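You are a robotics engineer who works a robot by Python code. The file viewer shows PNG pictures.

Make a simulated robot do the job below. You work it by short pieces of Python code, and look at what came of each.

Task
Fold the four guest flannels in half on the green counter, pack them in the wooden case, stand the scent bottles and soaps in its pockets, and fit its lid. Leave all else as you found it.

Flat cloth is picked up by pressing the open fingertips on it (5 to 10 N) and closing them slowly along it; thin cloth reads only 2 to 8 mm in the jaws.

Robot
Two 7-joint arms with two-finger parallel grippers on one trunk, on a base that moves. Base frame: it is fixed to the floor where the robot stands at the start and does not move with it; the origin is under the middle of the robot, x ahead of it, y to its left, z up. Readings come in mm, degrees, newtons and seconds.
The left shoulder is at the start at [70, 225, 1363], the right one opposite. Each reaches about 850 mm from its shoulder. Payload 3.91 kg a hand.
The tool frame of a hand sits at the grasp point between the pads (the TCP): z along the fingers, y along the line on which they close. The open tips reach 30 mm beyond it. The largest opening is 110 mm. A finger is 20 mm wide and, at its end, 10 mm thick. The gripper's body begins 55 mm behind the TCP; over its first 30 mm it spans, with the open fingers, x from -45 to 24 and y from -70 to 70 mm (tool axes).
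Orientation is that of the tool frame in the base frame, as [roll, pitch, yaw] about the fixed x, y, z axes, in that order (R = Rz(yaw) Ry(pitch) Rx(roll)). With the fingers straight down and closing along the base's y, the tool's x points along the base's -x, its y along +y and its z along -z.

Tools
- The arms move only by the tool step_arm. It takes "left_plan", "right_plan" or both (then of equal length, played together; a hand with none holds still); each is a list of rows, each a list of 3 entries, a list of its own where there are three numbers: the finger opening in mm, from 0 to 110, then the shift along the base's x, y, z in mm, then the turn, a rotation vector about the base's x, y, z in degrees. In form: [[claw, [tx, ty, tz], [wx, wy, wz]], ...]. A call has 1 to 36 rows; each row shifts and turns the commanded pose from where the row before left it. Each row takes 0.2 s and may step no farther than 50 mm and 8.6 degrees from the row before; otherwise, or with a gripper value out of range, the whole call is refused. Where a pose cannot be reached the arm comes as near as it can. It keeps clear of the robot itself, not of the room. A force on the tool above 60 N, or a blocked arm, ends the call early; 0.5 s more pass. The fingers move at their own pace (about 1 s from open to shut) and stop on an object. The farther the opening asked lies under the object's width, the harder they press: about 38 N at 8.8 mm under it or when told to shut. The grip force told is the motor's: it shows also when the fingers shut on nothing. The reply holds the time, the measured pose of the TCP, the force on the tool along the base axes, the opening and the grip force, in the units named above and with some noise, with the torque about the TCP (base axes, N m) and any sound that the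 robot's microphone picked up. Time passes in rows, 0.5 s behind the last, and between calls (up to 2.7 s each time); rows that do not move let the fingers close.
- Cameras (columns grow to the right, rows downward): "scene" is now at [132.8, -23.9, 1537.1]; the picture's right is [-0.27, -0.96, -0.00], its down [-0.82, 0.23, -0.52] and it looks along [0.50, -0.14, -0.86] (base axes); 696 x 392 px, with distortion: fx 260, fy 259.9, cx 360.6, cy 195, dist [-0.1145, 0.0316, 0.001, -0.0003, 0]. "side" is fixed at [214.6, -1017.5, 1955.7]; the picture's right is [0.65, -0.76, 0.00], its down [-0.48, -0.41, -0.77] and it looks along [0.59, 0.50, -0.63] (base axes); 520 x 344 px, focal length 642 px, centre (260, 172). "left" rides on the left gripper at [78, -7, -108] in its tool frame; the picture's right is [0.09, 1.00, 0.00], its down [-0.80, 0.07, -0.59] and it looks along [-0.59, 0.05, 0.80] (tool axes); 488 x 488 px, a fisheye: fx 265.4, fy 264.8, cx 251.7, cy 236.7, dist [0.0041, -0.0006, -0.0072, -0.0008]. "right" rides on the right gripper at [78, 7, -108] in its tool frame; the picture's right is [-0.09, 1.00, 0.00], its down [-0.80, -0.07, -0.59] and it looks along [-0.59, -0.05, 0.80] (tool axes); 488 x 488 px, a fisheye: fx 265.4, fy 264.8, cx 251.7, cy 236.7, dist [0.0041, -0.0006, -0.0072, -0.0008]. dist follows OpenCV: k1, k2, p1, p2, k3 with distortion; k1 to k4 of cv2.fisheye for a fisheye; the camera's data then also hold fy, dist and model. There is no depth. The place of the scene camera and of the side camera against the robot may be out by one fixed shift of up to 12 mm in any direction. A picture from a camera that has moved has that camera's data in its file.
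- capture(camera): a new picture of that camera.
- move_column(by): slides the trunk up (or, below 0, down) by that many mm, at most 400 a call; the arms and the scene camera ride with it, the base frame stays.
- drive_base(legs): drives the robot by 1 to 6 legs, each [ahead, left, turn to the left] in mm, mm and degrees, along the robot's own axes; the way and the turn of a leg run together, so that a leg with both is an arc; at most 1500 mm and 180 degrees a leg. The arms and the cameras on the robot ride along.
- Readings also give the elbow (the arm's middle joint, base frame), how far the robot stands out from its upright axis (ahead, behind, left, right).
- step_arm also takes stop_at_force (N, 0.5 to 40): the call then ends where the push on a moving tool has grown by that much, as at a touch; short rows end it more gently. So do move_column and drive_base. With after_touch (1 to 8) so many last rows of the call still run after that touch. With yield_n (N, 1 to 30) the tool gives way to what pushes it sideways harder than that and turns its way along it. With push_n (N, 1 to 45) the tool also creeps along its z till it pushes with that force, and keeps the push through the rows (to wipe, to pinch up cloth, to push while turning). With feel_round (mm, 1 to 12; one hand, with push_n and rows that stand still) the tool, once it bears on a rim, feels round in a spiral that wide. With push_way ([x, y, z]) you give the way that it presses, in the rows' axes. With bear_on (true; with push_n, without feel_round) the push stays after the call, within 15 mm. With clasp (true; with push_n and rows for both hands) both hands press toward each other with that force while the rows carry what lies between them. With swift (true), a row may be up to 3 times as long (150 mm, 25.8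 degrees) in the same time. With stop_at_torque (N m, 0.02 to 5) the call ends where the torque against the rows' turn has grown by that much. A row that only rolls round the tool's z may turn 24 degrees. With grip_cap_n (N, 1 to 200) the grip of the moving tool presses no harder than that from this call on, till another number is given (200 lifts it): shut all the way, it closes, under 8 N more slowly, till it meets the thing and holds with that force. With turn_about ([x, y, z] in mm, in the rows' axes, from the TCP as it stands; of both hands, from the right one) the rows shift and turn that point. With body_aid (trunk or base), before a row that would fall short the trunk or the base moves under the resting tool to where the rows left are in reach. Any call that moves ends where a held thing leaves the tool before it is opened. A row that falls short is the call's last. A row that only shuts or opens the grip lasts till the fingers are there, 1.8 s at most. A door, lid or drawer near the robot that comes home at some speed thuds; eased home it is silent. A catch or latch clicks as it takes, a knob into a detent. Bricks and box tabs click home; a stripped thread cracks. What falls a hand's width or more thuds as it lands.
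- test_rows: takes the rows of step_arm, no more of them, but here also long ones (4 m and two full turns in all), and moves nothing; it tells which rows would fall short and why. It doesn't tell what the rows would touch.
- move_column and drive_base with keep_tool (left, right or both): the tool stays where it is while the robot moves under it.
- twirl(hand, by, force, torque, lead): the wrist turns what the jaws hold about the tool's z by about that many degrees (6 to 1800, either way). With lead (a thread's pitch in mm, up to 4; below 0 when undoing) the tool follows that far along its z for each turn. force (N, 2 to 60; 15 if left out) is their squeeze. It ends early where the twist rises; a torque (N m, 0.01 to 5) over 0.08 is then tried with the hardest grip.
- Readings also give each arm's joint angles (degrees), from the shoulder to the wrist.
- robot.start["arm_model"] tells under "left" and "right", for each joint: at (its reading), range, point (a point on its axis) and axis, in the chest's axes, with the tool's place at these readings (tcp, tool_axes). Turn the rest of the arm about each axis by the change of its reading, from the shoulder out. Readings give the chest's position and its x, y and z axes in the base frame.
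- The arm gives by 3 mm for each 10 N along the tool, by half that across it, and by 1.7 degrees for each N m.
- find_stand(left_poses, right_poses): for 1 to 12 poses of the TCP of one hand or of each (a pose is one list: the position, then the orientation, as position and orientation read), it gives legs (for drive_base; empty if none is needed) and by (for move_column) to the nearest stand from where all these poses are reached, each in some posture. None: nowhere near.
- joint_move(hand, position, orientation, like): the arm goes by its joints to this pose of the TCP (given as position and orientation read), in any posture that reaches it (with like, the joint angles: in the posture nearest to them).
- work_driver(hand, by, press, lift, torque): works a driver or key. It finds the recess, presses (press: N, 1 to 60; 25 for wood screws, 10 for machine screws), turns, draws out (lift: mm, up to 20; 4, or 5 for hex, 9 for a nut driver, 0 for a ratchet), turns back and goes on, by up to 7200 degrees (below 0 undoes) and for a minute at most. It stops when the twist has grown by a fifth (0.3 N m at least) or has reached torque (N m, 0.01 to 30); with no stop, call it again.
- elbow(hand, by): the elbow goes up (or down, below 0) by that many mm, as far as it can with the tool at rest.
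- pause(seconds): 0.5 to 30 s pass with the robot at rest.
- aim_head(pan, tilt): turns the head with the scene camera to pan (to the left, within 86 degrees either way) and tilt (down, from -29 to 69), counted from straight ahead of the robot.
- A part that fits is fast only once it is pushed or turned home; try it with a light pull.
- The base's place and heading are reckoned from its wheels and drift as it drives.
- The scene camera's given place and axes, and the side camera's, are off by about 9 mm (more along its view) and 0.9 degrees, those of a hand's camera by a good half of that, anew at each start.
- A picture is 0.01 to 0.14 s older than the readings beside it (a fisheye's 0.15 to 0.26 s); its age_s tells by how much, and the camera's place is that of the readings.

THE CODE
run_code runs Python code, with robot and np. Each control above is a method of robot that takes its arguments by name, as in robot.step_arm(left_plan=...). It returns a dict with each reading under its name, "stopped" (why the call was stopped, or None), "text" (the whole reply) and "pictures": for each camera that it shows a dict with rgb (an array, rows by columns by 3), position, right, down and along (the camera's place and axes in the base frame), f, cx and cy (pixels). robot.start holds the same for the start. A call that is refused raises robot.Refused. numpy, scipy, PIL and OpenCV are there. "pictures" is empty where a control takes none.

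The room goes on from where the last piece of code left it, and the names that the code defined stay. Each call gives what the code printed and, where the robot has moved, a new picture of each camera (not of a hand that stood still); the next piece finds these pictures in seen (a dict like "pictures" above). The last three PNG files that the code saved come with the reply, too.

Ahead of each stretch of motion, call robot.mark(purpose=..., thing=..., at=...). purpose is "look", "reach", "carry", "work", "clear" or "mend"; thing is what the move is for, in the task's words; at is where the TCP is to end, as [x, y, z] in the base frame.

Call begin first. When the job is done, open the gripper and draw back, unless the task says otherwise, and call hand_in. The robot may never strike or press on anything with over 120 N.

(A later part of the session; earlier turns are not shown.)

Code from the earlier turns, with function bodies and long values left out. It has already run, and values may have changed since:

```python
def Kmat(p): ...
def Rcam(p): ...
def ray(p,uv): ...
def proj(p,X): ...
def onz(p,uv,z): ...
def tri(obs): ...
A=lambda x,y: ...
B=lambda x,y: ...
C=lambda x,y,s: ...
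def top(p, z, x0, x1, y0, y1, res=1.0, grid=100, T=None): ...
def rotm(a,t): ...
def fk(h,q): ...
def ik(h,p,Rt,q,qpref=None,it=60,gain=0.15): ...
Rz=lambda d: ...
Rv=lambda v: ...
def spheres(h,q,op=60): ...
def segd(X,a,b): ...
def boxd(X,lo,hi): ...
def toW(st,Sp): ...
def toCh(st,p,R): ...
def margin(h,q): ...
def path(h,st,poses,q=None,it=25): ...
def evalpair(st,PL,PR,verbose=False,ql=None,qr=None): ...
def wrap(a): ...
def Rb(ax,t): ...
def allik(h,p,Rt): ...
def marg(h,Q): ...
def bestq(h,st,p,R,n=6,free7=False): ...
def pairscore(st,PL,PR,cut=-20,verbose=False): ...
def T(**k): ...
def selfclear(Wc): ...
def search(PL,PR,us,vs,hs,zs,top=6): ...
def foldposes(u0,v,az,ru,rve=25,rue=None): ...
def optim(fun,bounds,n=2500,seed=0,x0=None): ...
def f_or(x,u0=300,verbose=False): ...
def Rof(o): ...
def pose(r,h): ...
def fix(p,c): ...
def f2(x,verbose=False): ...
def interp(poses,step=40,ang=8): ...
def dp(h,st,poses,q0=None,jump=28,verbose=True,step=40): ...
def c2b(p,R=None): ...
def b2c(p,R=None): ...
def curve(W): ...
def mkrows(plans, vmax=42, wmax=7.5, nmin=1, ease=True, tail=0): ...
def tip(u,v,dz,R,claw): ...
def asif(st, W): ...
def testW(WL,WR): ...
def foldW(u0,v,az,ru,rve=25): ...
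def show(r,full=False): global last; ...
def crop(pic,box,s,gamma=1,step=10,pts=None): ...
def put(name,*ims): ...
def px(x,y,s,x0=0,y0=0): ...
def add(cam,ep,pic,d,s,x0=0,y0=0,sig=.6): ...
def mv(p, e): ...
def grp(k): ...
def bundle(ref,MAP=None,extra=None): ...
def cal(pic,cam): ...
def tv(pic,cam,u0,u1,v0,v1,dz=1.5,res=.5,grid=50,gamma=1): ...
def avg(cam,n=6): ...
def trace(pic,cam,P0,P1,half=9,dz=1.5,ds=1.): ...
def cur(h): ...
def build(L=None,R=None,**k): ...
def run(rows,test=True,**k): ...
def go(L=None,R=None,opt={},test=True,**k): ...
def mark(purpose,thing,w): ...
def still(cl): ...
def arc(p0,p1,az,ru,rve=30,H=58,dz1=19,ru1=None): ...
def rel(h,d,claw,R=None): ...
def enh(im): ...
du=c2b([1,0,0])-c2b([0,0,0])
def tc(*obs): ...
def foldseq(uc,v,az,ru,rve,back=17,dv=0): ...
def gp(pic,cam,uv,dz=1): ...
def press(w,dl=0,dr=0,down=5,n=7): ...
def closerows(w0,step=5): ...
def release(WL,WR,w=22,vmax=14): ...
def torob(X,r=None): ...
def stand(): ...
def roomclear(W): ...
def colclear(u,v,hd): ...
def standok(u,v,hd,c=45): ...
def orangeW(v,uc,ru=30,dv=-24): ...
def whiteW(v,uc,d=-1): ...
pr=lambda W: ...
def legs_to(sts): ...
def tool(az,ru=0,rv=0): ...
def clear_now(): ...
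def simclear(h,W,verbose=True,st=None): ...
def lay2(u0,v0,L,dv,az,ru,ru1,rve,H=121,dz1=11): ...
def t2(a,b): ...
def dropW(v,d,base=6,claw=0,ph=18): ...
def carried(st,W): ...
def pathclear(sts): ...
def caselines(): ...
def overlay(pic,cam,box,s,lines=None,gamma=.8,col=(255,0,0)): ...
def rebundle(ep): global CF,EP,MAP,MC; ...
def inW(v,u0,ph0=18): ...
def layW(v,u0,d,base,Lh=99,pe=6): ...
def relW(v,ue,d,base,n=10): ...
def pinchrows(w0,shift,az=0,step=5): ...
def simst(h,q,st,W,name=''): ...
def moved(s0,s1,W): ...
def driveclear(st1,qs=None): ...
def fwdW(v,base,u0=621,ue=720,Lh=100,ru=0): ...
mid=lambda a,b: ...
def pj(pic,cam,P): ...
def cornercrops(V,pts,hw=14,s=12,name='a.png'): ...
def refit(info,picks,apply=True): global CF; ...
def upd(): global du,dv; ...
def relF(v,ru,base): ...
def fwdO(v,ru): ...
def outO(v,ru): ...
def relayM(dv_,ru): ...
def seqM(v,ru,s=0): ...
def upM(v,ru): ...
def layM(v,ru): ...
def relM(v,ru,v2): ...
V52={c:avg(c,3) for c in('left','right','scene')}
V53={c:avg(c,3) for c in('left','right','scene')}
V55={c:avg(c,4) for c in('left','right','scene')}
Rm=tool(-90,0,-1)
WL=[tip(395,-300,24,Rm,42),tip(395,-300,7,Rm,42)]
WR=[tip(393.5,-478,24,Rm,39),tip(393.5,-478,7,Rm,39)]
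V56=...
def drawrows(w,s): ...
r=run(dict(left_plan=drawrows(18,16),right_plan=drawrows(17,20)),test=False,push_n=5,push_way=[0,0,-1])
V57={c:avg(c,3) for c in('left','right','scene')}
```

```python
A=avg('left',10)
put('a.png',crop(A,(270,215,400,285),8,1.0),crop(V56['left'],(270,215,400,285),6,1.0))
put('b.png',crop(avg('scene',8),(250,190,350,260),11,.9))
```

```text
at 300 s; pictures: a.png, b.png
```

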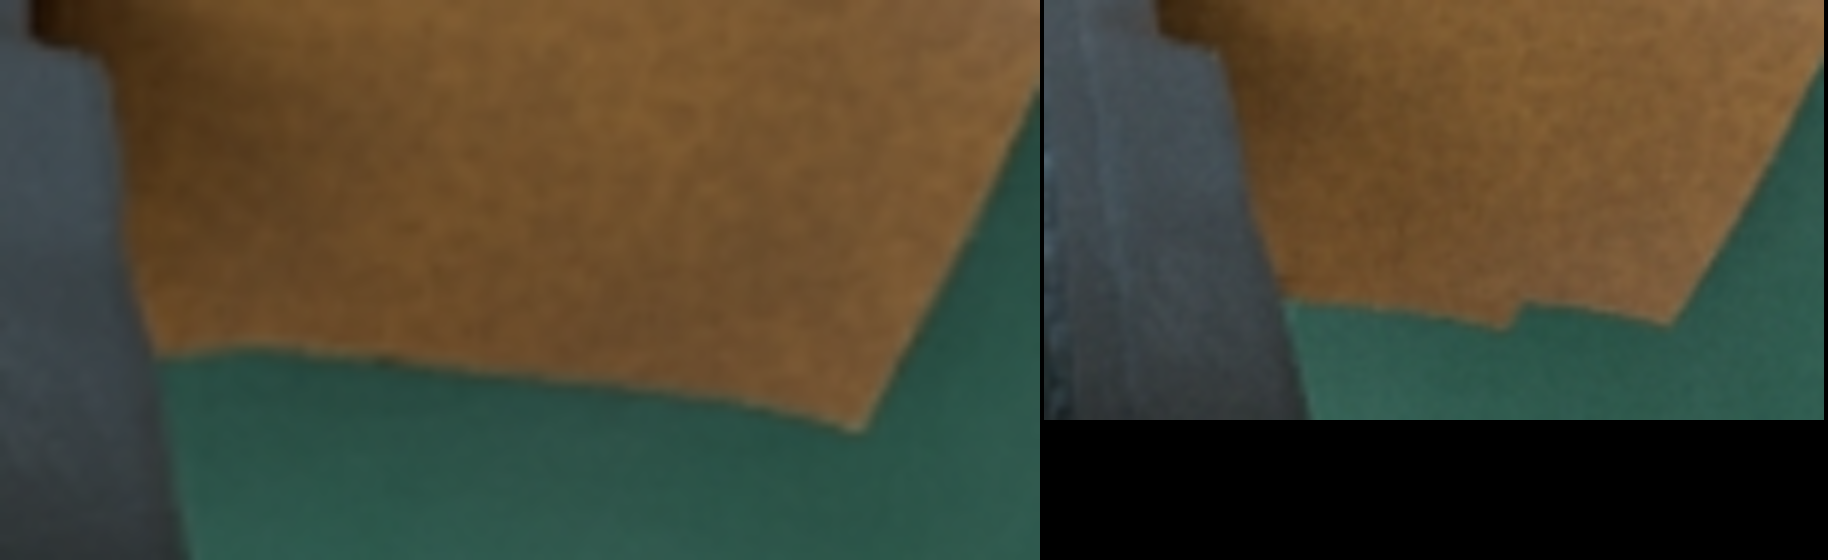

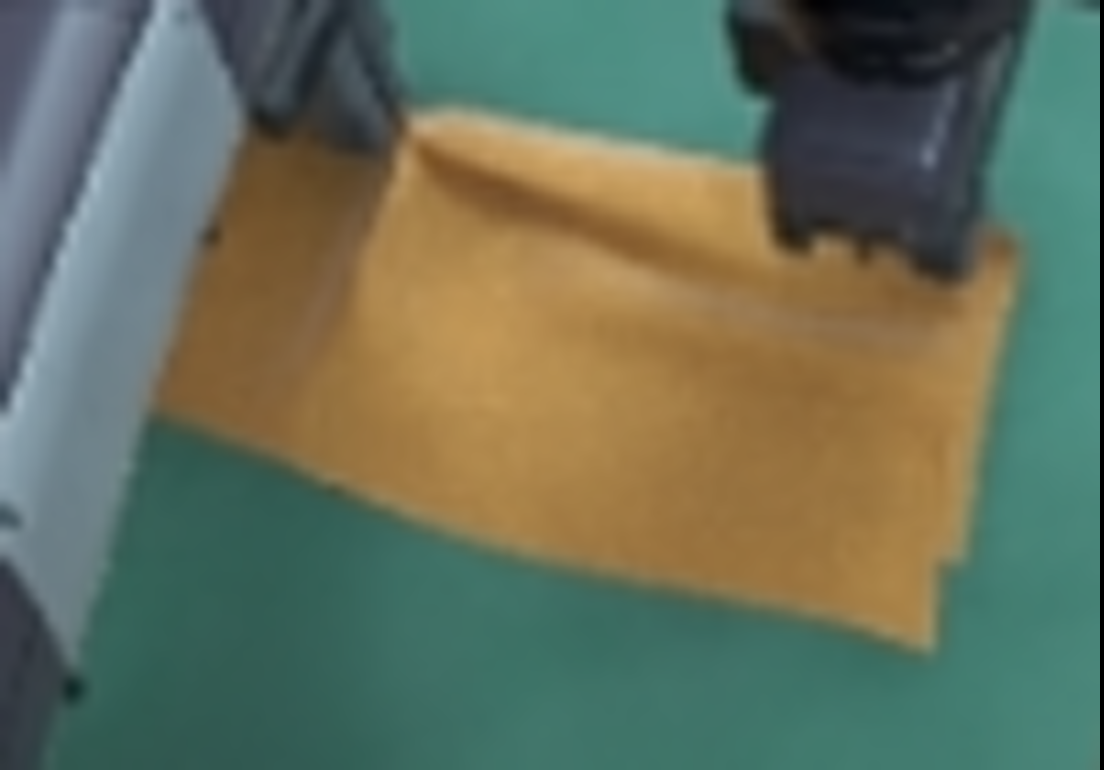

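```python
def reopen(w):
    s=-(w-2.7)/2
    return [[0,[0,0,5],[0,0,0]],[w,[0,0,2],[0,0,0]],[w,(du*s*.6).round(3).tolist(),[0,0,0]],[w,(du*s*.4).round(3).tolist(),[0,0,0]],[w,[0,0,-3],[0,0,0]]]
r=run(dict(left_plan=reopen(25),right_plan=reopen(31)))
f=lambda w:[[w,[0,0,-1.5],[0,0,0]],[w,[0,0,-1],[0,0,0]]]+still([w]*2)
r=run(dict(left_plan=f(25),right_plan=f(31)),test=False,push_n=5,push_way=[0,0,-1])
V58={c:avg(c,2) for c in('left','right')}
def drawrows(ws,w0):
    out=[];prev=w0
    for w in ws:
        s=(prev-max(w,2.7))/2*1.1;prev=max(w,2.7)
        out+=[[w,(du*s).round(3).tolist(),[0,0,0]],[w,(du*.01).round(3).tolist(),[0,0,0]]]
    return out
r=run(dict(left_plan=drawrows([21,17,13,9,0],25)+still([0]),right_plan=drawrows([25.5,20,15,9,0],31)+still([0])),test=False,push_n=5,push_way=[0,0,-1])
V59={c:avg(c,3) for c in('left','right','scene')}
put('b.png',tv(V58['left'],'left',270,470,-550,-230,dz=2,res=.4),tv(V58['right'],'right',270,470,-550,-230,dz=2,res=.4))
put('c.png',tv(V59['left'],'left',270,470,-550,-230,dz=2,res=.4),tv(V59['right'],'right',270,470,-550,-230,dz=2,res=.4))
```

```text
t 301.7 stopped None base [432.1, -567.1, 21.1] chest z 1361.2
left tip(c) [ 418.4 -299.9  835.5] z-axis [-0.02, -0.0, -1.0] az -89.9 F [0.6, 2.3, 1.6] w 24.7 g 0.0 q [33, -9, -11, 48, 19, -83, 57] elb [  86. -414. 1126.]
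right tip(c) [ 415.3 -478.2  834.4] z-axis [-0.01, 0.0, -1.0] az -89.9 F [0.2, 0.0, -0.5] w 30.8 g 0.1 q [79, 5, -122, 63, -55, 5, 91] elb [ 383. -716. 1293.]
  > left joints allow a turn about the tool's z of: [320.0, -40.0]
  > right joints allow a turn about the tool's z of: [220.0, -280.0]
t 302.8 stopped None base [432.1, -567.1, 21.1] chest z 1361.2
left tip(c) [ 418.2 -300.2  832.4] z-axis [-0.02, -0.0, -1.0] az -89.9 F [-1.1, 2.1, 4.8] w 24.6 g 0.1 q [34, -10, -10, 47, 18, -82, 57] elb [  87. -414. 1127.]
right tip(c) [ 415.3 -478.3  832.3] z-axis [-0.02, -0.0, -1.0] az -89.8 F [0.7, -0.6, 4.6] w 31.0 g 0.2 q [78, 5, -123, 62, -55, 5, 91] elb [ 381. -714. 1291.]
  > left joints allow a turn about the tool's z of: [320.0, -30.0]
  > right joints allow a turn about the tool's z of: [220.0, -280.0]
t 305.2 stopped None base [432.1, -567.1, 21.1] chest z 1361.2
left tip(c) [ 429.  -300.1  832.1] z-axis [-0.02, 0.0, -1.0] az -90.0 F [-1.7, 3.1, 4.8] w 2.9 g 15.0 q [37, -10, -10, 41, 18, -80, 58] elb [ 101. -411. 1139.]
right tip(c) [ 427.7 -477.3  832.4] z-axis [-0.02, -0.0, -1.0] az -89.6 F [-5.2, 0.4, 5.4] w 3.6 g 6.7 q [78, 4, -123, 58, -55, 8, 88] elb [ 378. -710. 1289.]
  > left joints allow a turn about the tool's z of: [300.0, -40.0]
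  > right joints allow a turn about the tool's z of: [210.0, -280.0]
at 305 s; pictures: scene, side, b.png, c.png
```

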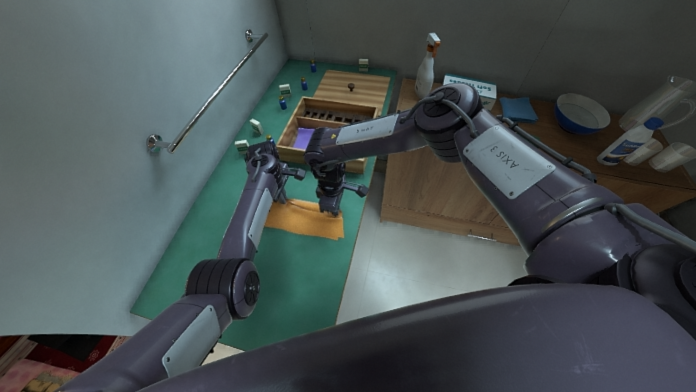

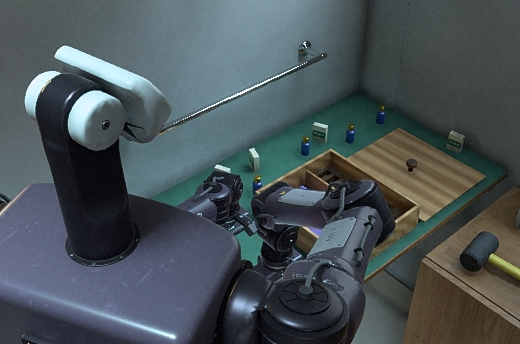

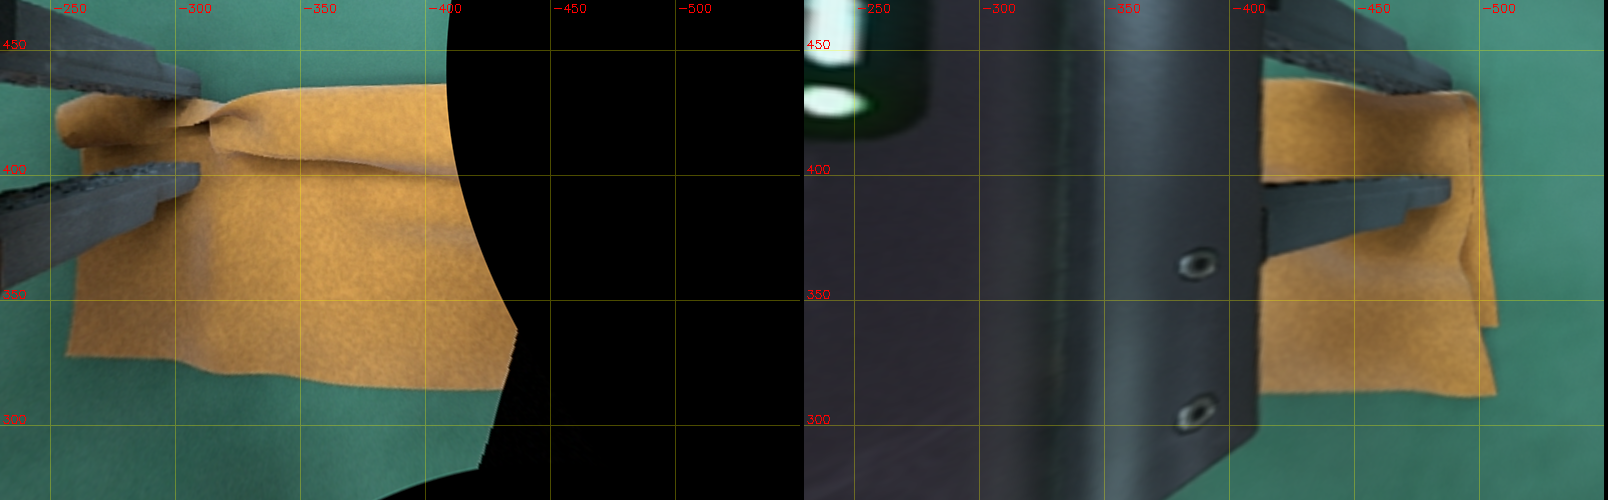

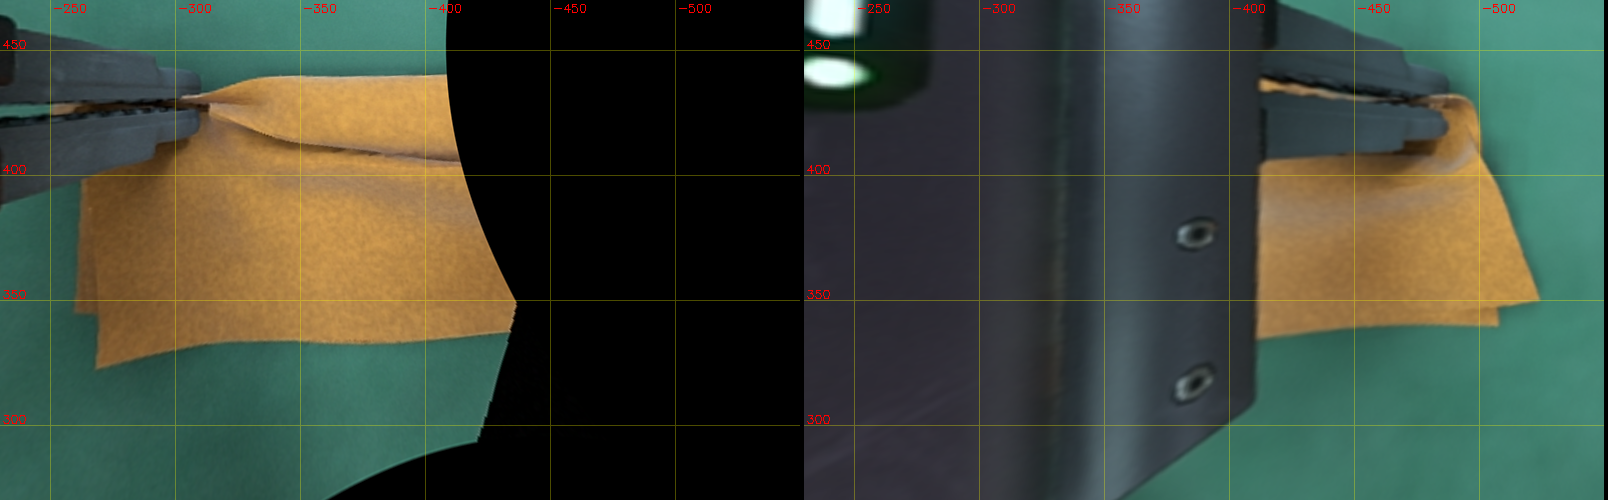

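```python
def wipeW(v):
    return [tip(434,v,10,tool(-90,0,1),20),tip(455,v,13,tool(-90,0,5),24),tip(474,v,13,tool(-90,0,8),24),tip(472,v,45,tool(-90,0,8),28),tip(440,v,70,tool(-90,0,5),30)]
WL=wipeW(-300);WR=wipeW(-478)
simclear('left',WL);simclear('right',WR)
mark('mend','orange flannel',WL[-1])
r=release(WL,WR,w=17,vmax=16)
V60={c:avg(c,4) for c in('left','right','scene')}
put('c.png',tv(V60['left'],'left',290,490,-550,-230,dz=2,res=.4),tv(V60['right'],'right',290,490,-550,-230,dz=2,res=.4))
put('b.png',tv(V60['scene'],'scene',290,490,-550,-230,dz=2,res=.4))
```

```text
left wall,rail,back,counter [250. 179. 702.  84.] err 0.0 q [ 33.  -9. -10.  58.  19. -88.  56.]
right wall,rail,back,counter [426. 354. 702.  84.] err 0.0 q [  84.    9. -116.   69.  -63.   -1.   91.]
t 314.4 stopped None base [432.1, -567.0, 21.1] chest z 1362.7
left tip(c) [ 441.2 -299.8  897.8] z-axis [0.09, -0.01, -1.0] az -90.1 F [0.6, 2.4, 0.2] w 29.9 g 0.1 q [31, -10, -10, 61, 20, -88, 55] elb [  79. -418. 1121.]
right tip(c) [ 442.6 -478.5  897.5] z-axis [0.09, -0.0, -1.0] az -90.1 F [0.3, -0.3, -0.3] w 28.4 g 0.1 q [87, 9, -120, 72, -60, 0, 95] elb [ 396. -729. 1335.]
  > left joints allow a turn about the tool's z of: [360.0, -40.0]
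  > right joints allow a turn about the tool's z of: [90.0, -280.0]
at 314 s; pictures: scene, right, left, side, c.png, b.png
```

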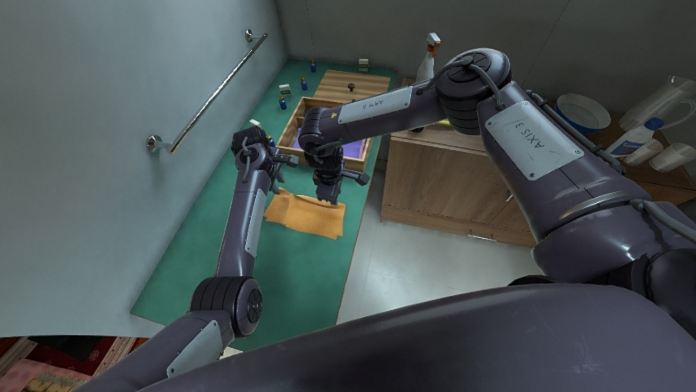

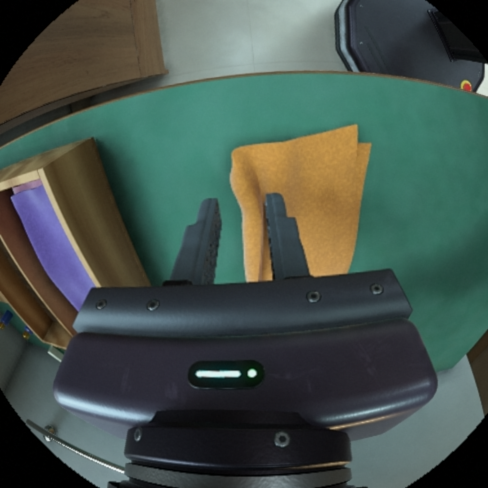

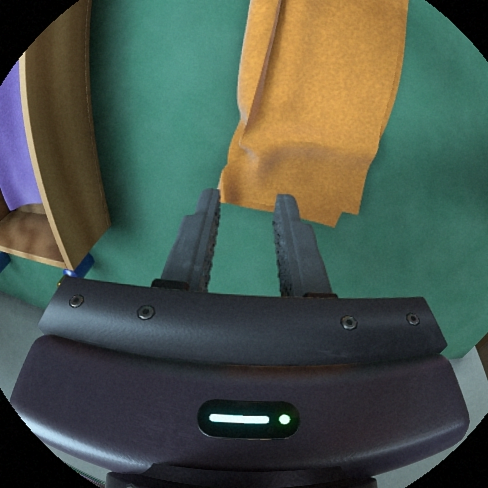

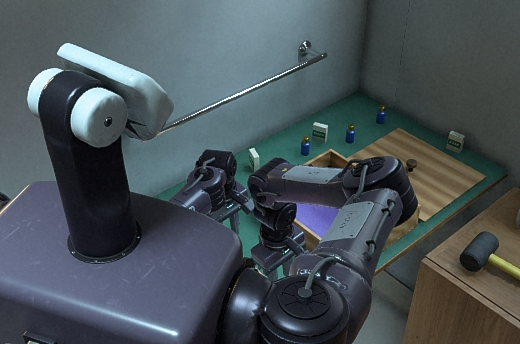

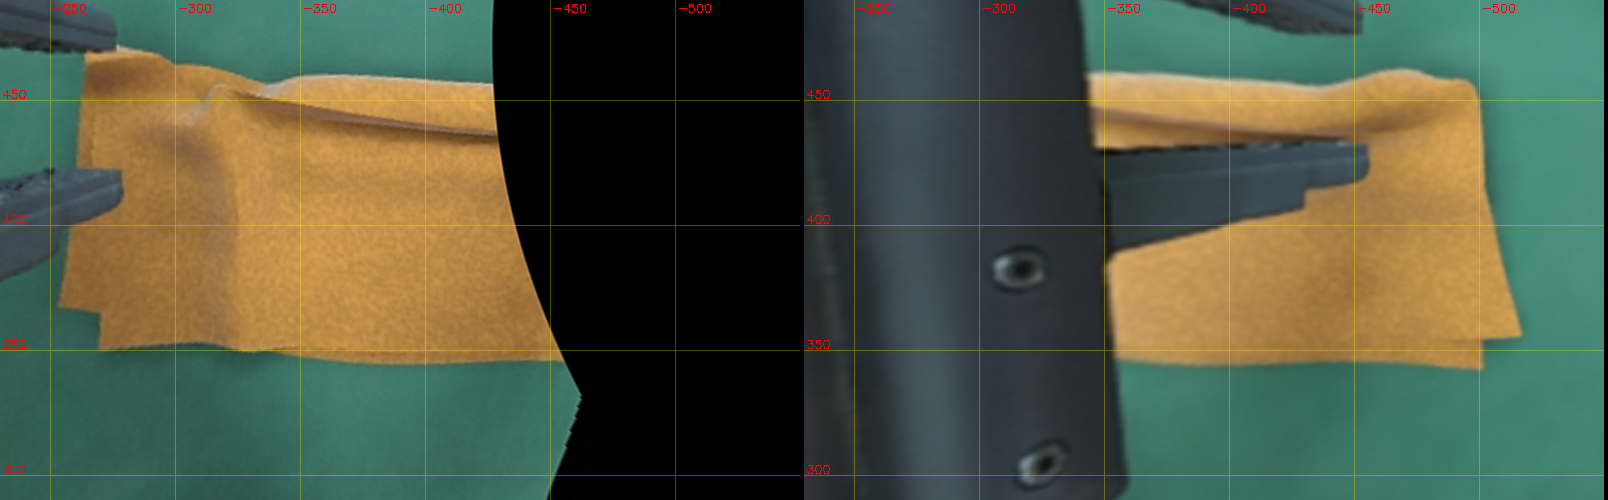

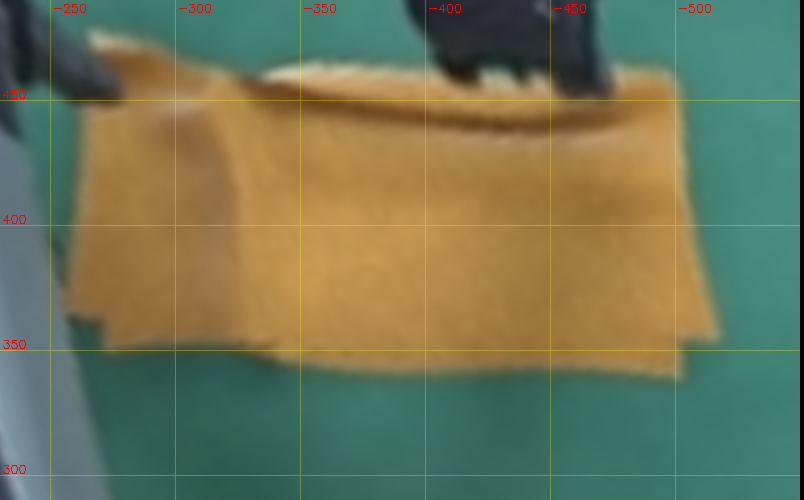

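```python
R0=tool(-90)
WL=[tip(398,-292,40,tool(-90,0,2),46),tip(390,-290,18,R0,46),tip(390,-290,6,R0,46)]
WR=[tip(398,-488,40,tool(-90,0,2),46),tip(390,-490,18,R0,46),tip(390,-490,6,R0,46)]
mark('mend','orange flannel',tip(368,-290,2,R0,0))
r=go(WL,WR,vmax=24)
if r:
    r=press(46,0,0,down=3,n=7)
    pl=pinchrows(46,-22,step=6)
    r=run(dict(left_plan=pl,right_plan=pl),test=False,push_n=7,push_way=[0,0,-1])
    V61={c:avg(c,3) for c in('left','right','scene')}
    put('a.png',crop(V61['left'],(90,40,390,290),3,.9),crop(V61['right'],(90,40,390,290),3,.9))
```

```text
rows 5
t 316.6 stopped None base [432.1, -567.0, 21.1] chest z 1362.7
left tip(c) [ 389.9 -290.5  836.1] z-axis [-0.0, 0.0, -1.0] az -90.2 F [0.9, 2.9, 0.7] w 45.8 g 0.0 q [26, -7, -11, 59, 20, -85, 54] elb [  54. -416. 1105.]
right tip(c) [ 391.1 -490.7  836. ] z-axis [0.0, -0.0, -1.0] az -90.2 F [-0.1, 0.2, -0.5] w 46.3 g 0.1 q [78, 8, -120, 71, -56, -2, 94] elb [ 389. -731. 1292.]
  > left joints allow a turn about the tool's z of: [360.0, -50.0]
  > right joints allow a turn about the tool's z of: [240.0, -280.0]
t 318.0 stopped None base [432.1, -567.1, 21.1] chest z 1362.7
left tip(c) [ 390.4 -290.   832.8] z-axis [-0.0, 0.0, -1.0] az -90.1 F [-2.7, 1.5, 6.6] w 46.0 g 0.3 q [27, -7, -10, 57, 20, -84, 54] elb [  57. -416. 1107.]
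right tip(c) [ 391.4 -490.1  832.8] z-axis [0.0, 0.0, -1.0] az -90.1 F [1.3, 0.5, 5.4] w 46.2 g 0.1 q [78, 8, -120, 70, -56, -1, 94] elb [ 388. -729. 1289.]
  > left joints allow a turn about the tool's z of: [360.0, -40.0]
  > right joints allow a turn about the tool's z of: [230.0, -280.0]
t 321.7 stopped None base [432.1, -567.0, 21.1] chest z 1362.8
left tip(c) [ 371.  -291.6  836.5] z-axis [0.01, 0.01, -1.0] az -89.9 F [2.3, 0.2, 11.7] w 3.4 g 38.6 q [22, -6, -11, 64, 21, -87, 53] elb [  35. -420. 1095.]
right tip(c) [ 370.9 -490.   832.7] z-axis [0.01, 0.01, -1.0] az -90.1 F [2.4, -0.1, 6.1] w 2.8 g 9.0 q [77, 8, -120, 73, -56, -4, 96] elb [ 387. -729. 1287.]
  > left joints allow a turn about the tool's z of: [360.0, -50.0]
  > right joints allow a turn about the tool's z of: [240.0, -280.0]
at 322 s; pictures: scene, right, left, side, a.png
```

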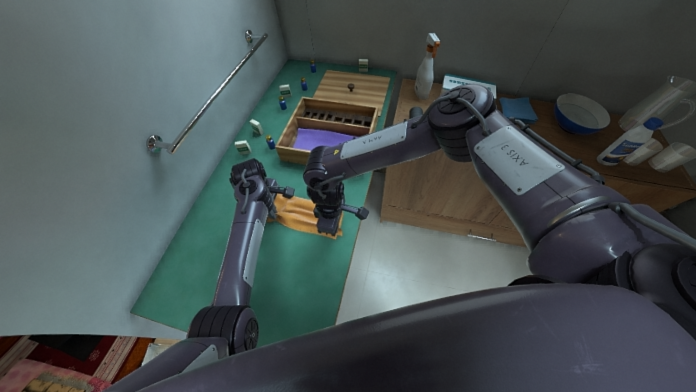

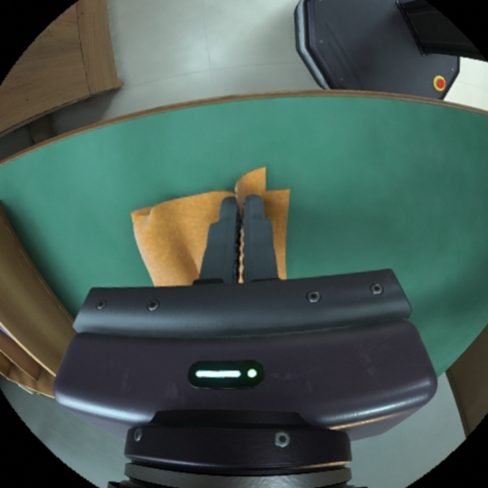

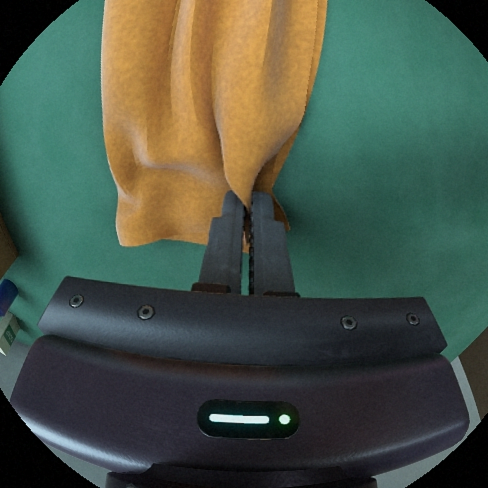

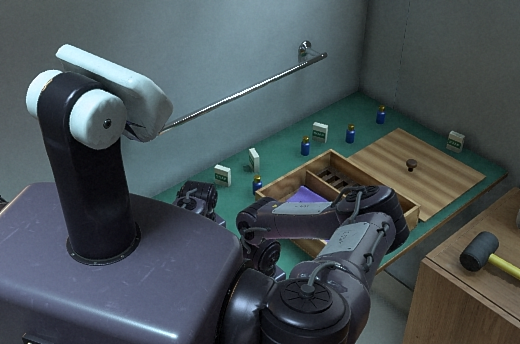

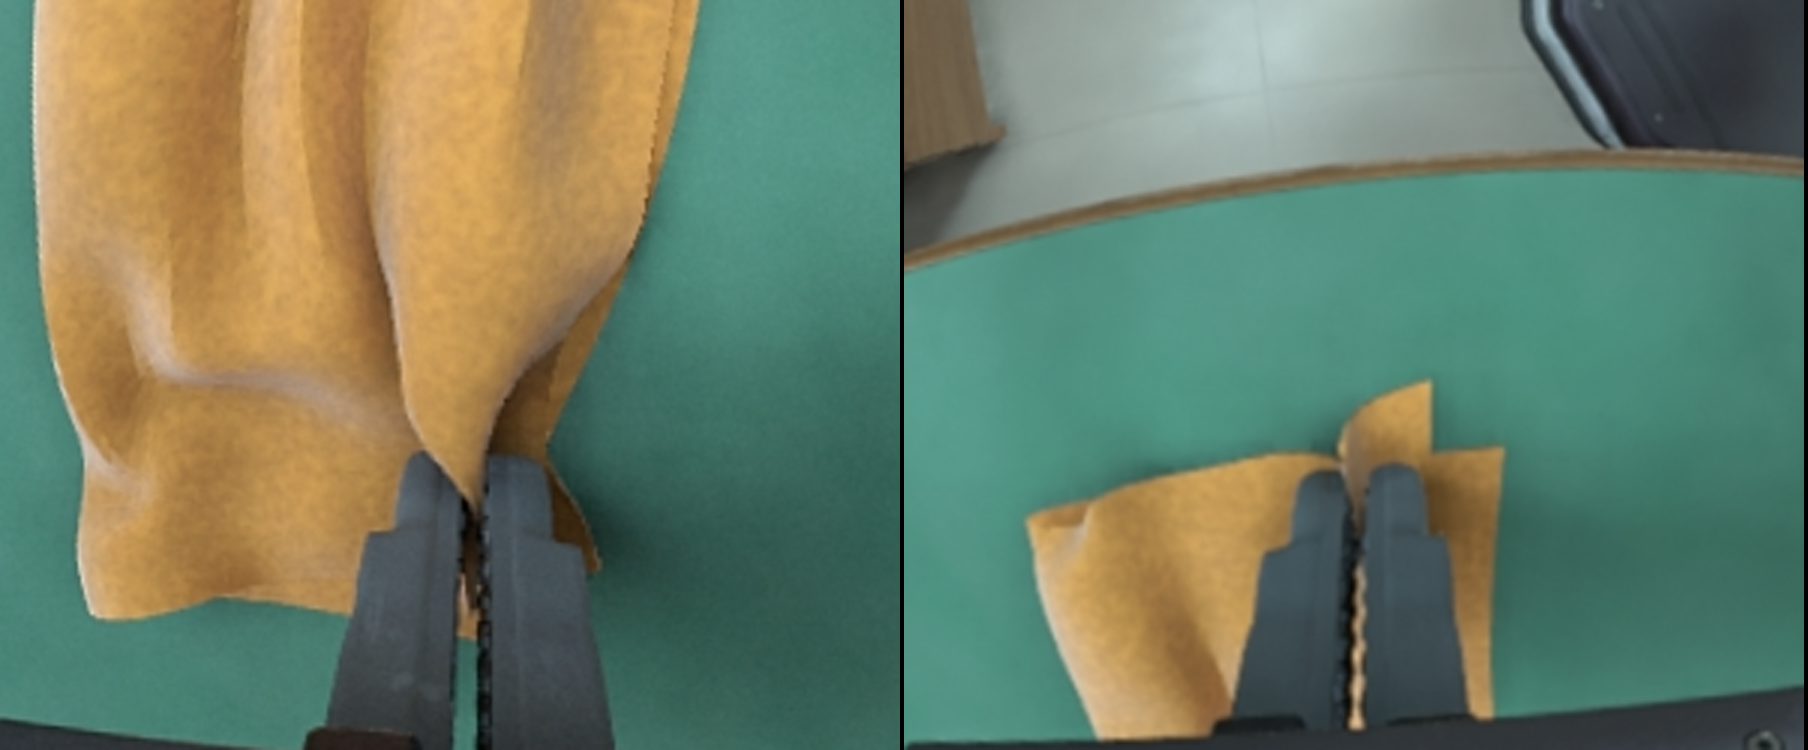

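```python
WL=[tip(373,-291,20,R0,0),tip(395,-291,70,tool(-90,0,6),0)]
WR=[tip(373,-490,20,R0,0),tip(395,-490,70,tool(-90,0,6),0)]
mark('mend','orange flannel',WL[-1])
r=go(WL,WR,vmax=18,tail=1)
V62={c:avg(c,3) for c in('left','right','scene')}
put('a.png',crop(V62['left'],(90,20,390,270),3,.9),crop(V62['right'],(90,40,390,290),3,.9))
put('b.png',crop(V62['scene'],(250,170,360,260),10,.9))
```

```text
rows 6
t 324.0 stopped None base [432.1, -567.0, 21.1] chest z 1362.7
left tip(c) [ 392.  -289.4  893.4] z-axis [0.09, -0.0, -1.0] az -90.4 F [1.1, 1.1, -1.0] w 2.5 g 37.7 q [22, -6, -11, 73, 22, -92, 51] elb [  35. -420. 1095.]
right tip(c) [ 392.8 -490.7  895.9] z-axis [0.1, -0.0, -0.99] az -90.0 F [0.2, 0.3, -0.9] w 2.8 g 9.1 q [84, 11, -116, 82, -64, -8, 101] elb [ 400. -741. 1325.]
  > left joints allow a turn about the tool's z of: [340.0, -90.0]
  > right joints allow a turn about the tool's z of: [80.0, -290.0]
at 324 s; pictures: scene, right, left, side, a.png, b.png
```

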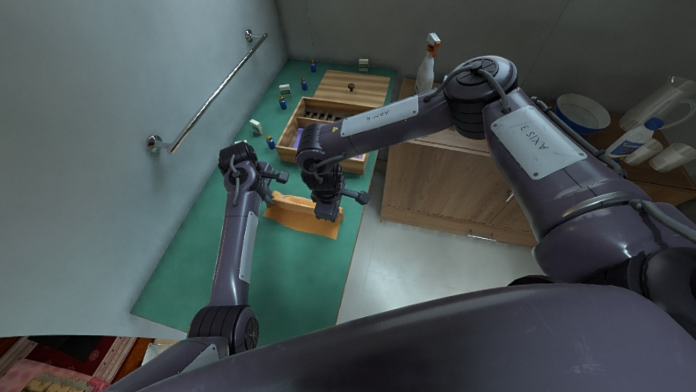

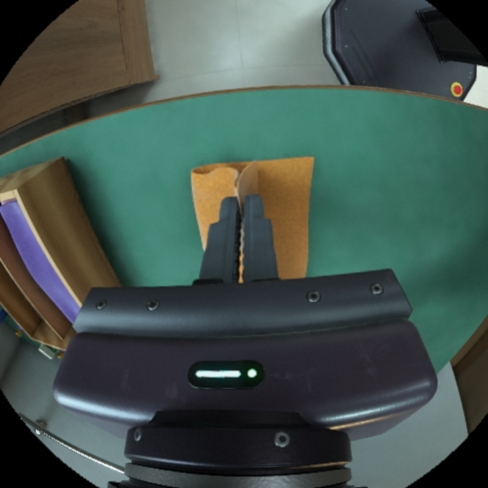

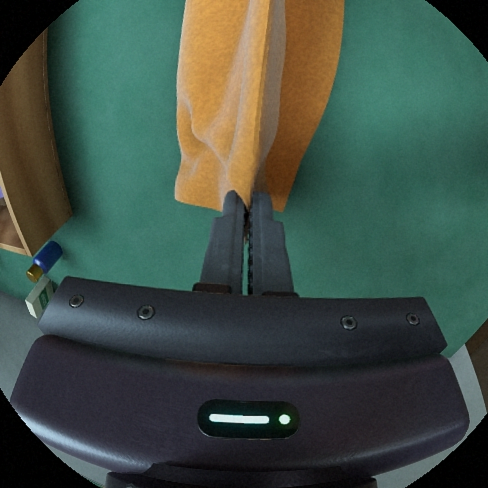

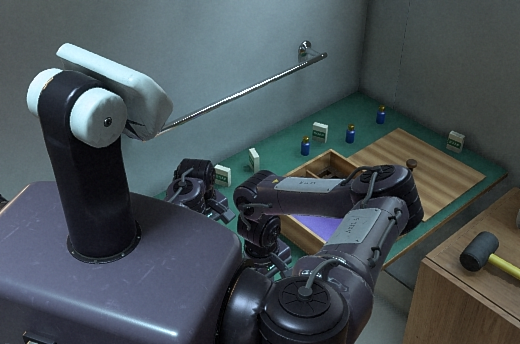

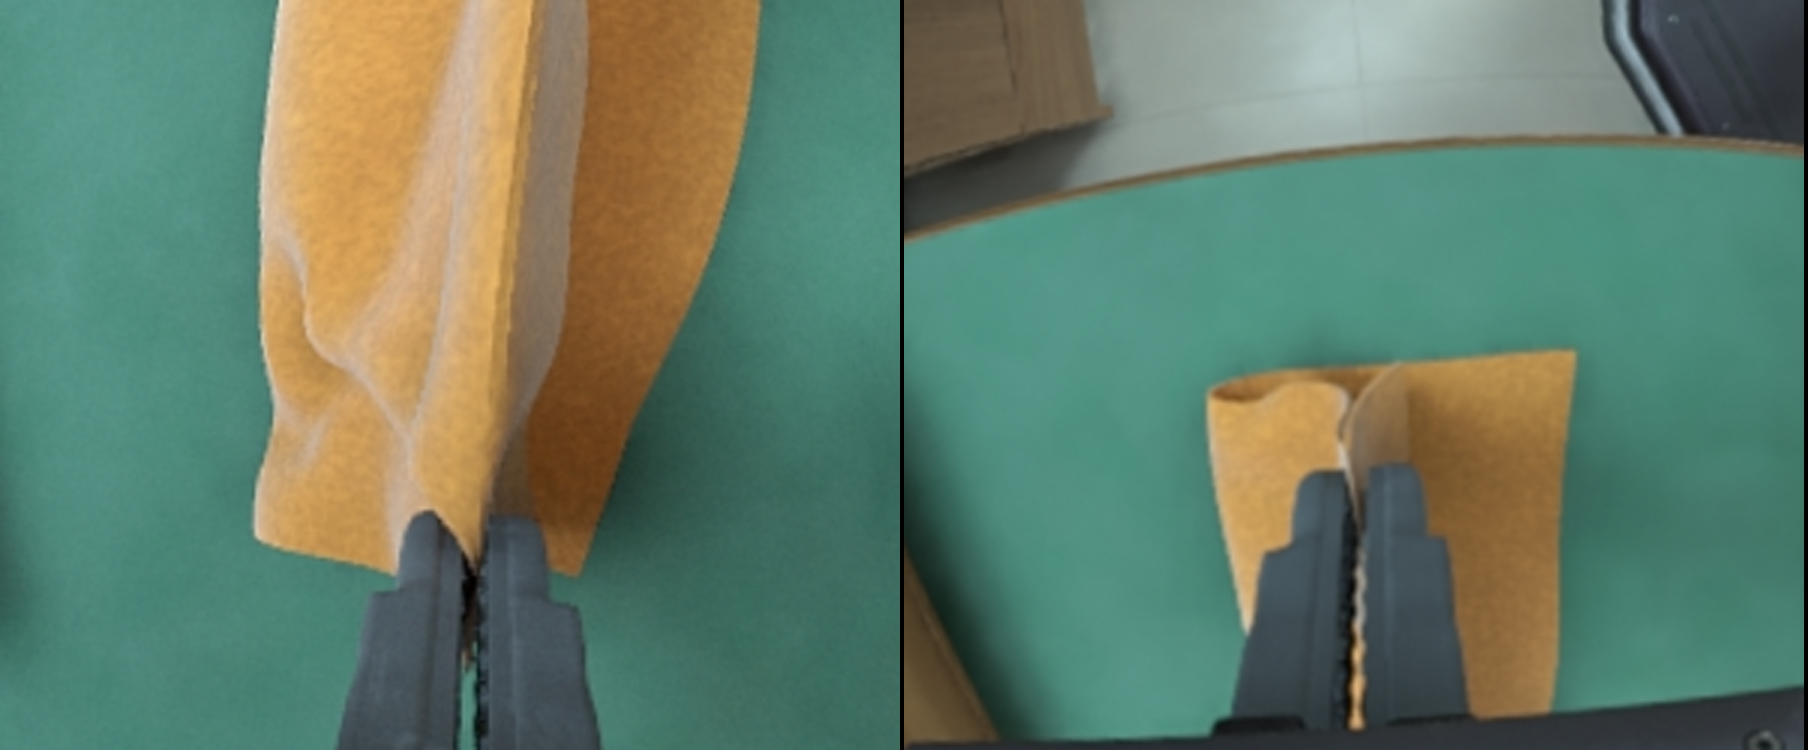

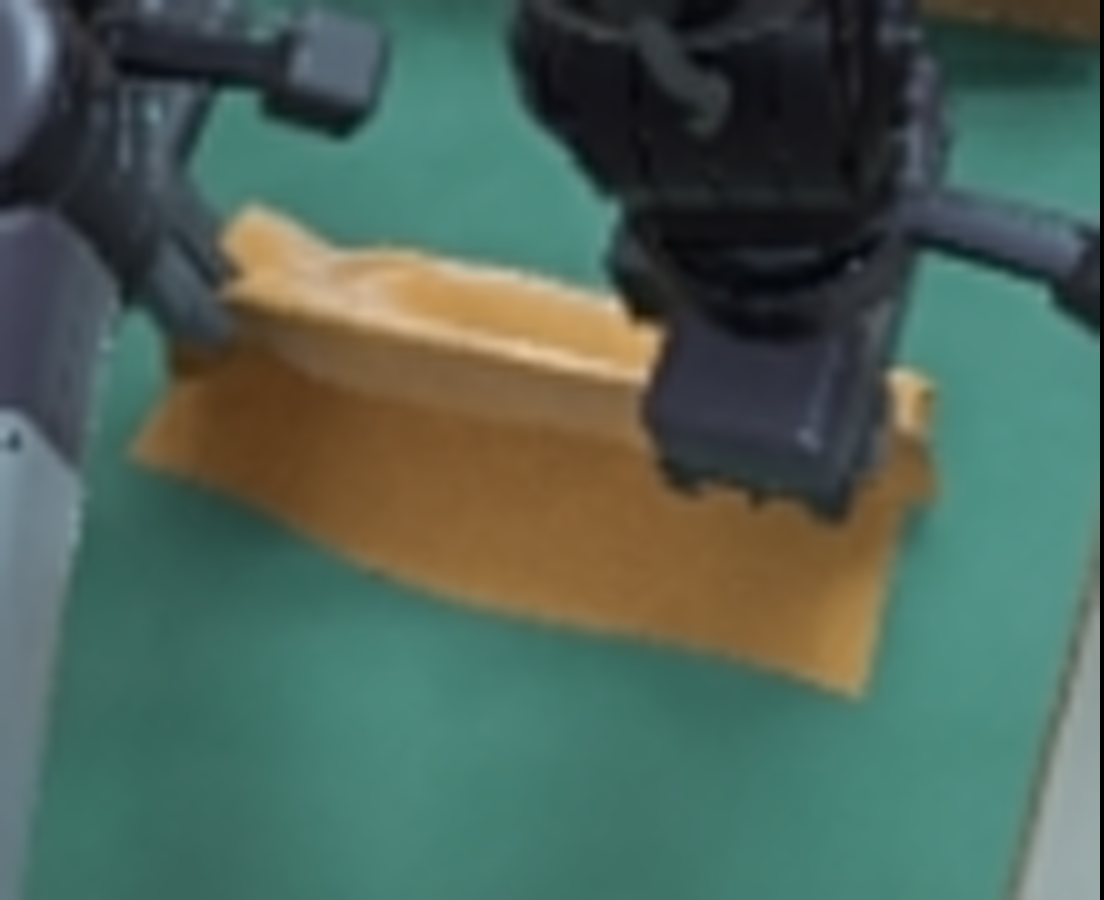

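```python
WL=[tip(430,-291,130,tool(-90,0,14),0),tip(462,-291,180,tool(-90,0,20),0),tip(468,-291,216,tool(-90,0,23),0)]
WR=[tip(430,-491,130,tool(-90,0,14),0),tip(462,-491,180,tool(-90,0,20),0),tip(468,-491,216,tool(-90,0,23),0)]
simclear('left',WL);simclear('right',WR)
mark('mend','orange flannel',WL[-1])
r=go(WL,WR,vmax=22,tail=2)
_=avg('left',3)
V63={c:avg(c,3) for c in('left','right','scene')}
put('a.png',crop(V63['left'],(130,0,400,250),3,.9),crop(V63['right'],(130,40,400,290),3,.9))
put('b.png',crop(V63['scene'],(230,150,380,260),7,.9))
```

```text
left wall,rail,back,counter [238. 168. 733. 141.] err 0.0 q [ 31. -11.  -7.  83.  21. -93.  51.]
right wall,rail,back,counter [437. 368. 733. 143.] err 0.0 q [ 100.   14. -111.   90.  -77.  -13.  104.]
rows 11
t 326.8 stopped None base [432.1, -567.0, 21.1] chest z 1361.7
left tip(c) [ 467.9 -291.2 1046.1] z-axis [0.4, -0.0, -0.92] az -89.7 F [-0.1, 2.3, -0.9] w 2.5 g 38.0 q [30, -11, -8, 85, 22, -94, 50] elb [  75. -428. 1116.]
right tip(c) [ 467.8 -490.5 1045.6] z-axis [0.38, -0.0, -0.92] az -90.4 F [0.1, -0.9, -0.6] w 2.8 g 9.0 q [105, 13, -116, 93, -74, -8, 109] elb [ 398. -751. 1430.]
  > left joints allow a turn about the tool's z of: [20.0, -170.0]
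  > right joints allow a turn about the tool's z of: [70.0, -290.0]
at 329 s; pictures: scene, right, left, side, a.png, b.png
```

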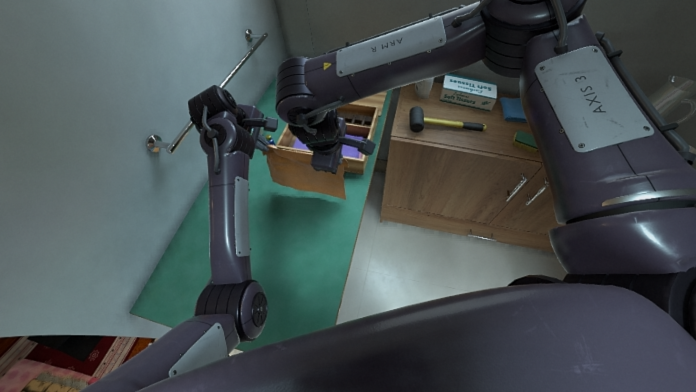

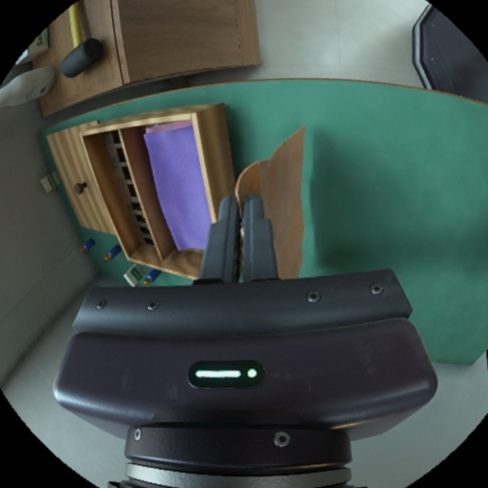

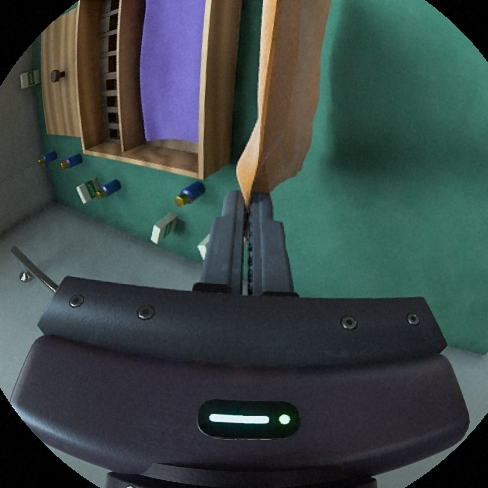

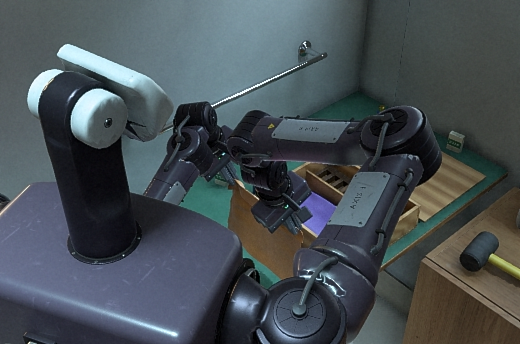

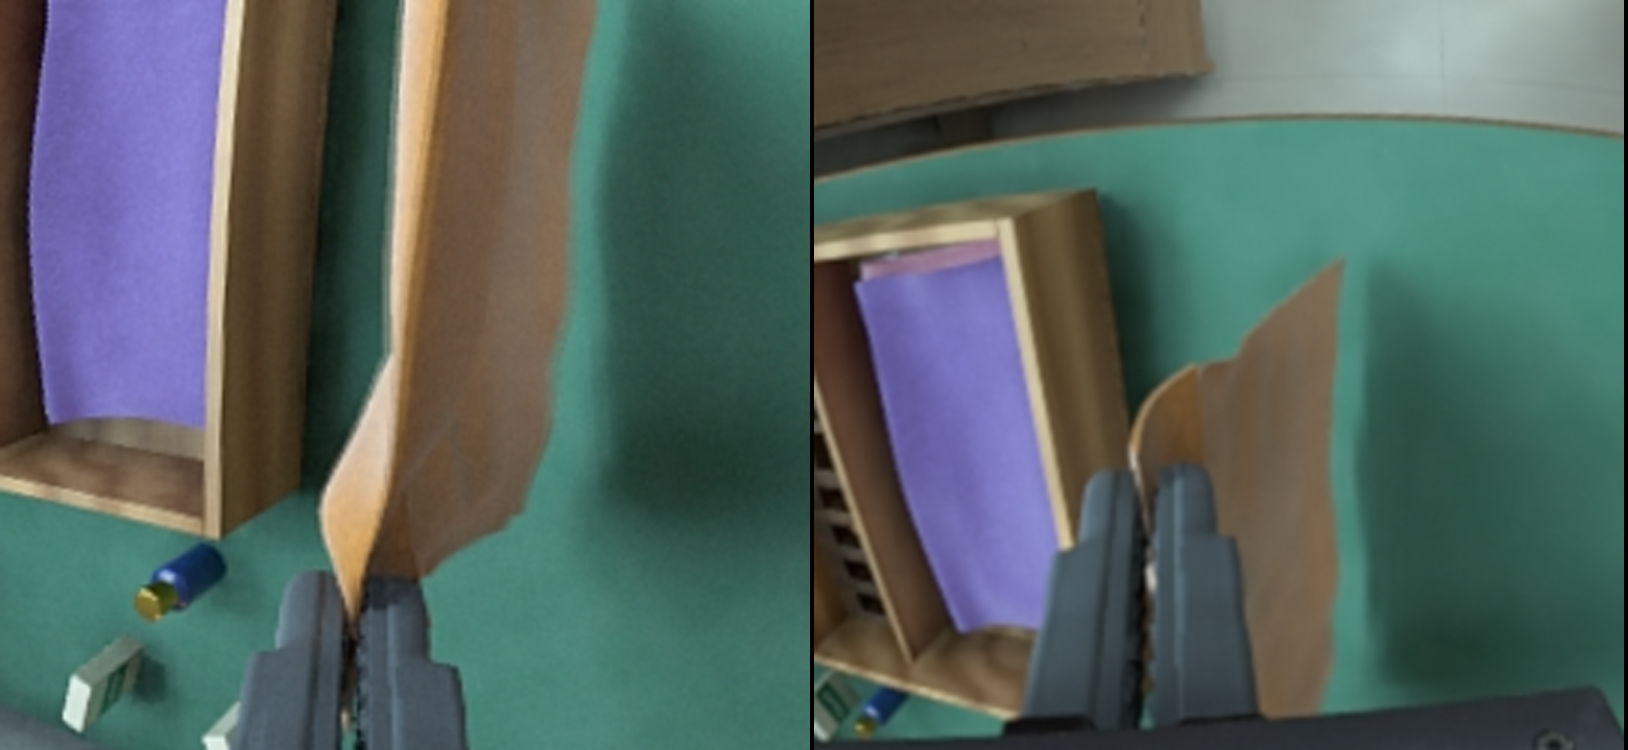

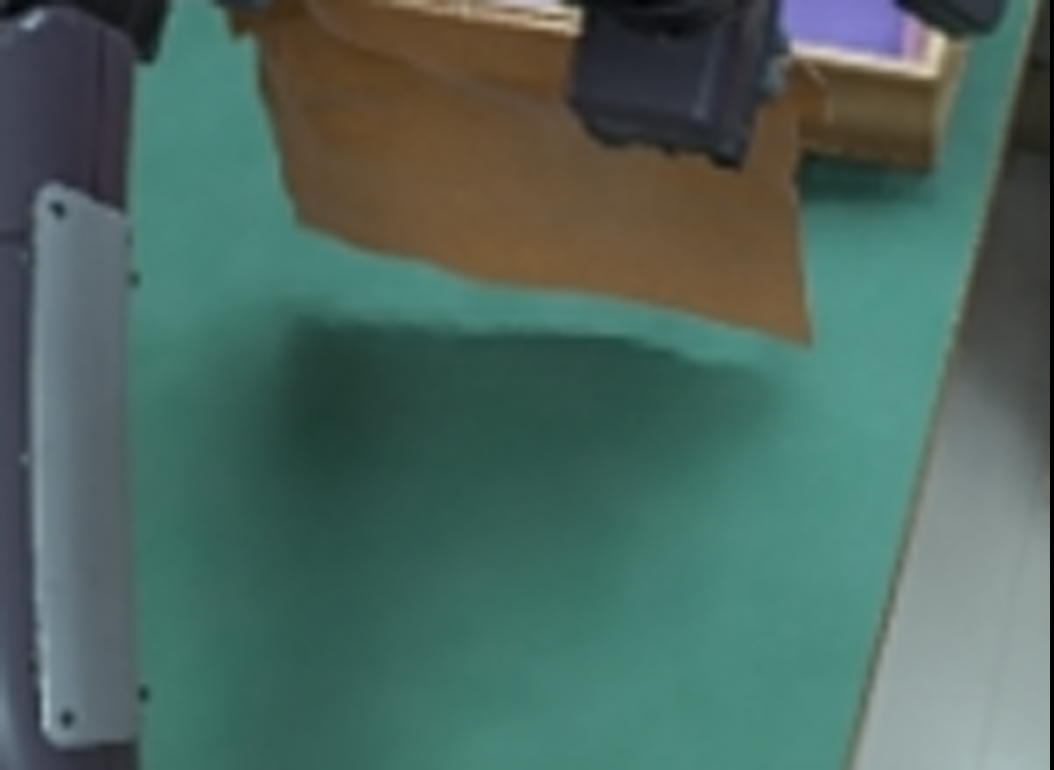

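```python
print(tc((V63['right'],'right',(306,126.5)),(V63['scene'],'scene',(345.5,199.3))))
print(tc((V63['left'],'left',(304,170)),(V63['scene'],'scene',(272.3,181.5))))
print(tc((V63['right'],'right',(258,161)),(V63['scene'],'scene',(347.5,165))))
def flatW(v):
    t=lambda p:tool(-90,0,p)
    return [tip(466,v,196,t(22),0),tip(440,v,176,t(20),0),tip(395,v,148,t(16),0),tip(335,v,95,t(9),0),tip(285,v,42,t(2),0),tip(258,v,24,t(-2),0),tip(266,v,13,t(-1),0),tip(276,v,6,t(0),0)]
WL=flatW(-291);WR=flatW(-491)
simclear('left',WL);simclear('right',WR);print(T(**build(WL,WR,vmax=22)))
```

```text
(array([ 468.7, -499.1,   18.5]), [1.5, 1.5])
(array([ 470.2, -255.4,   37.8]), [1.0, 1.0])
(array([ 458.4, -519.9,  207.8]), [1.5, 1.5])
left wall,rail,back,counter [241. 168. 733.  89.] err 0.0 q [  6.  -0. -10.  85.  23. -92.  48.]
right wall,rail,back,counter [435. 368. 733.  89.] err 0.0 q [  74.    5. -117.   83.  -60.  -12.  107.]
every row is in reach
at 329 s; pictures: scene, side
```

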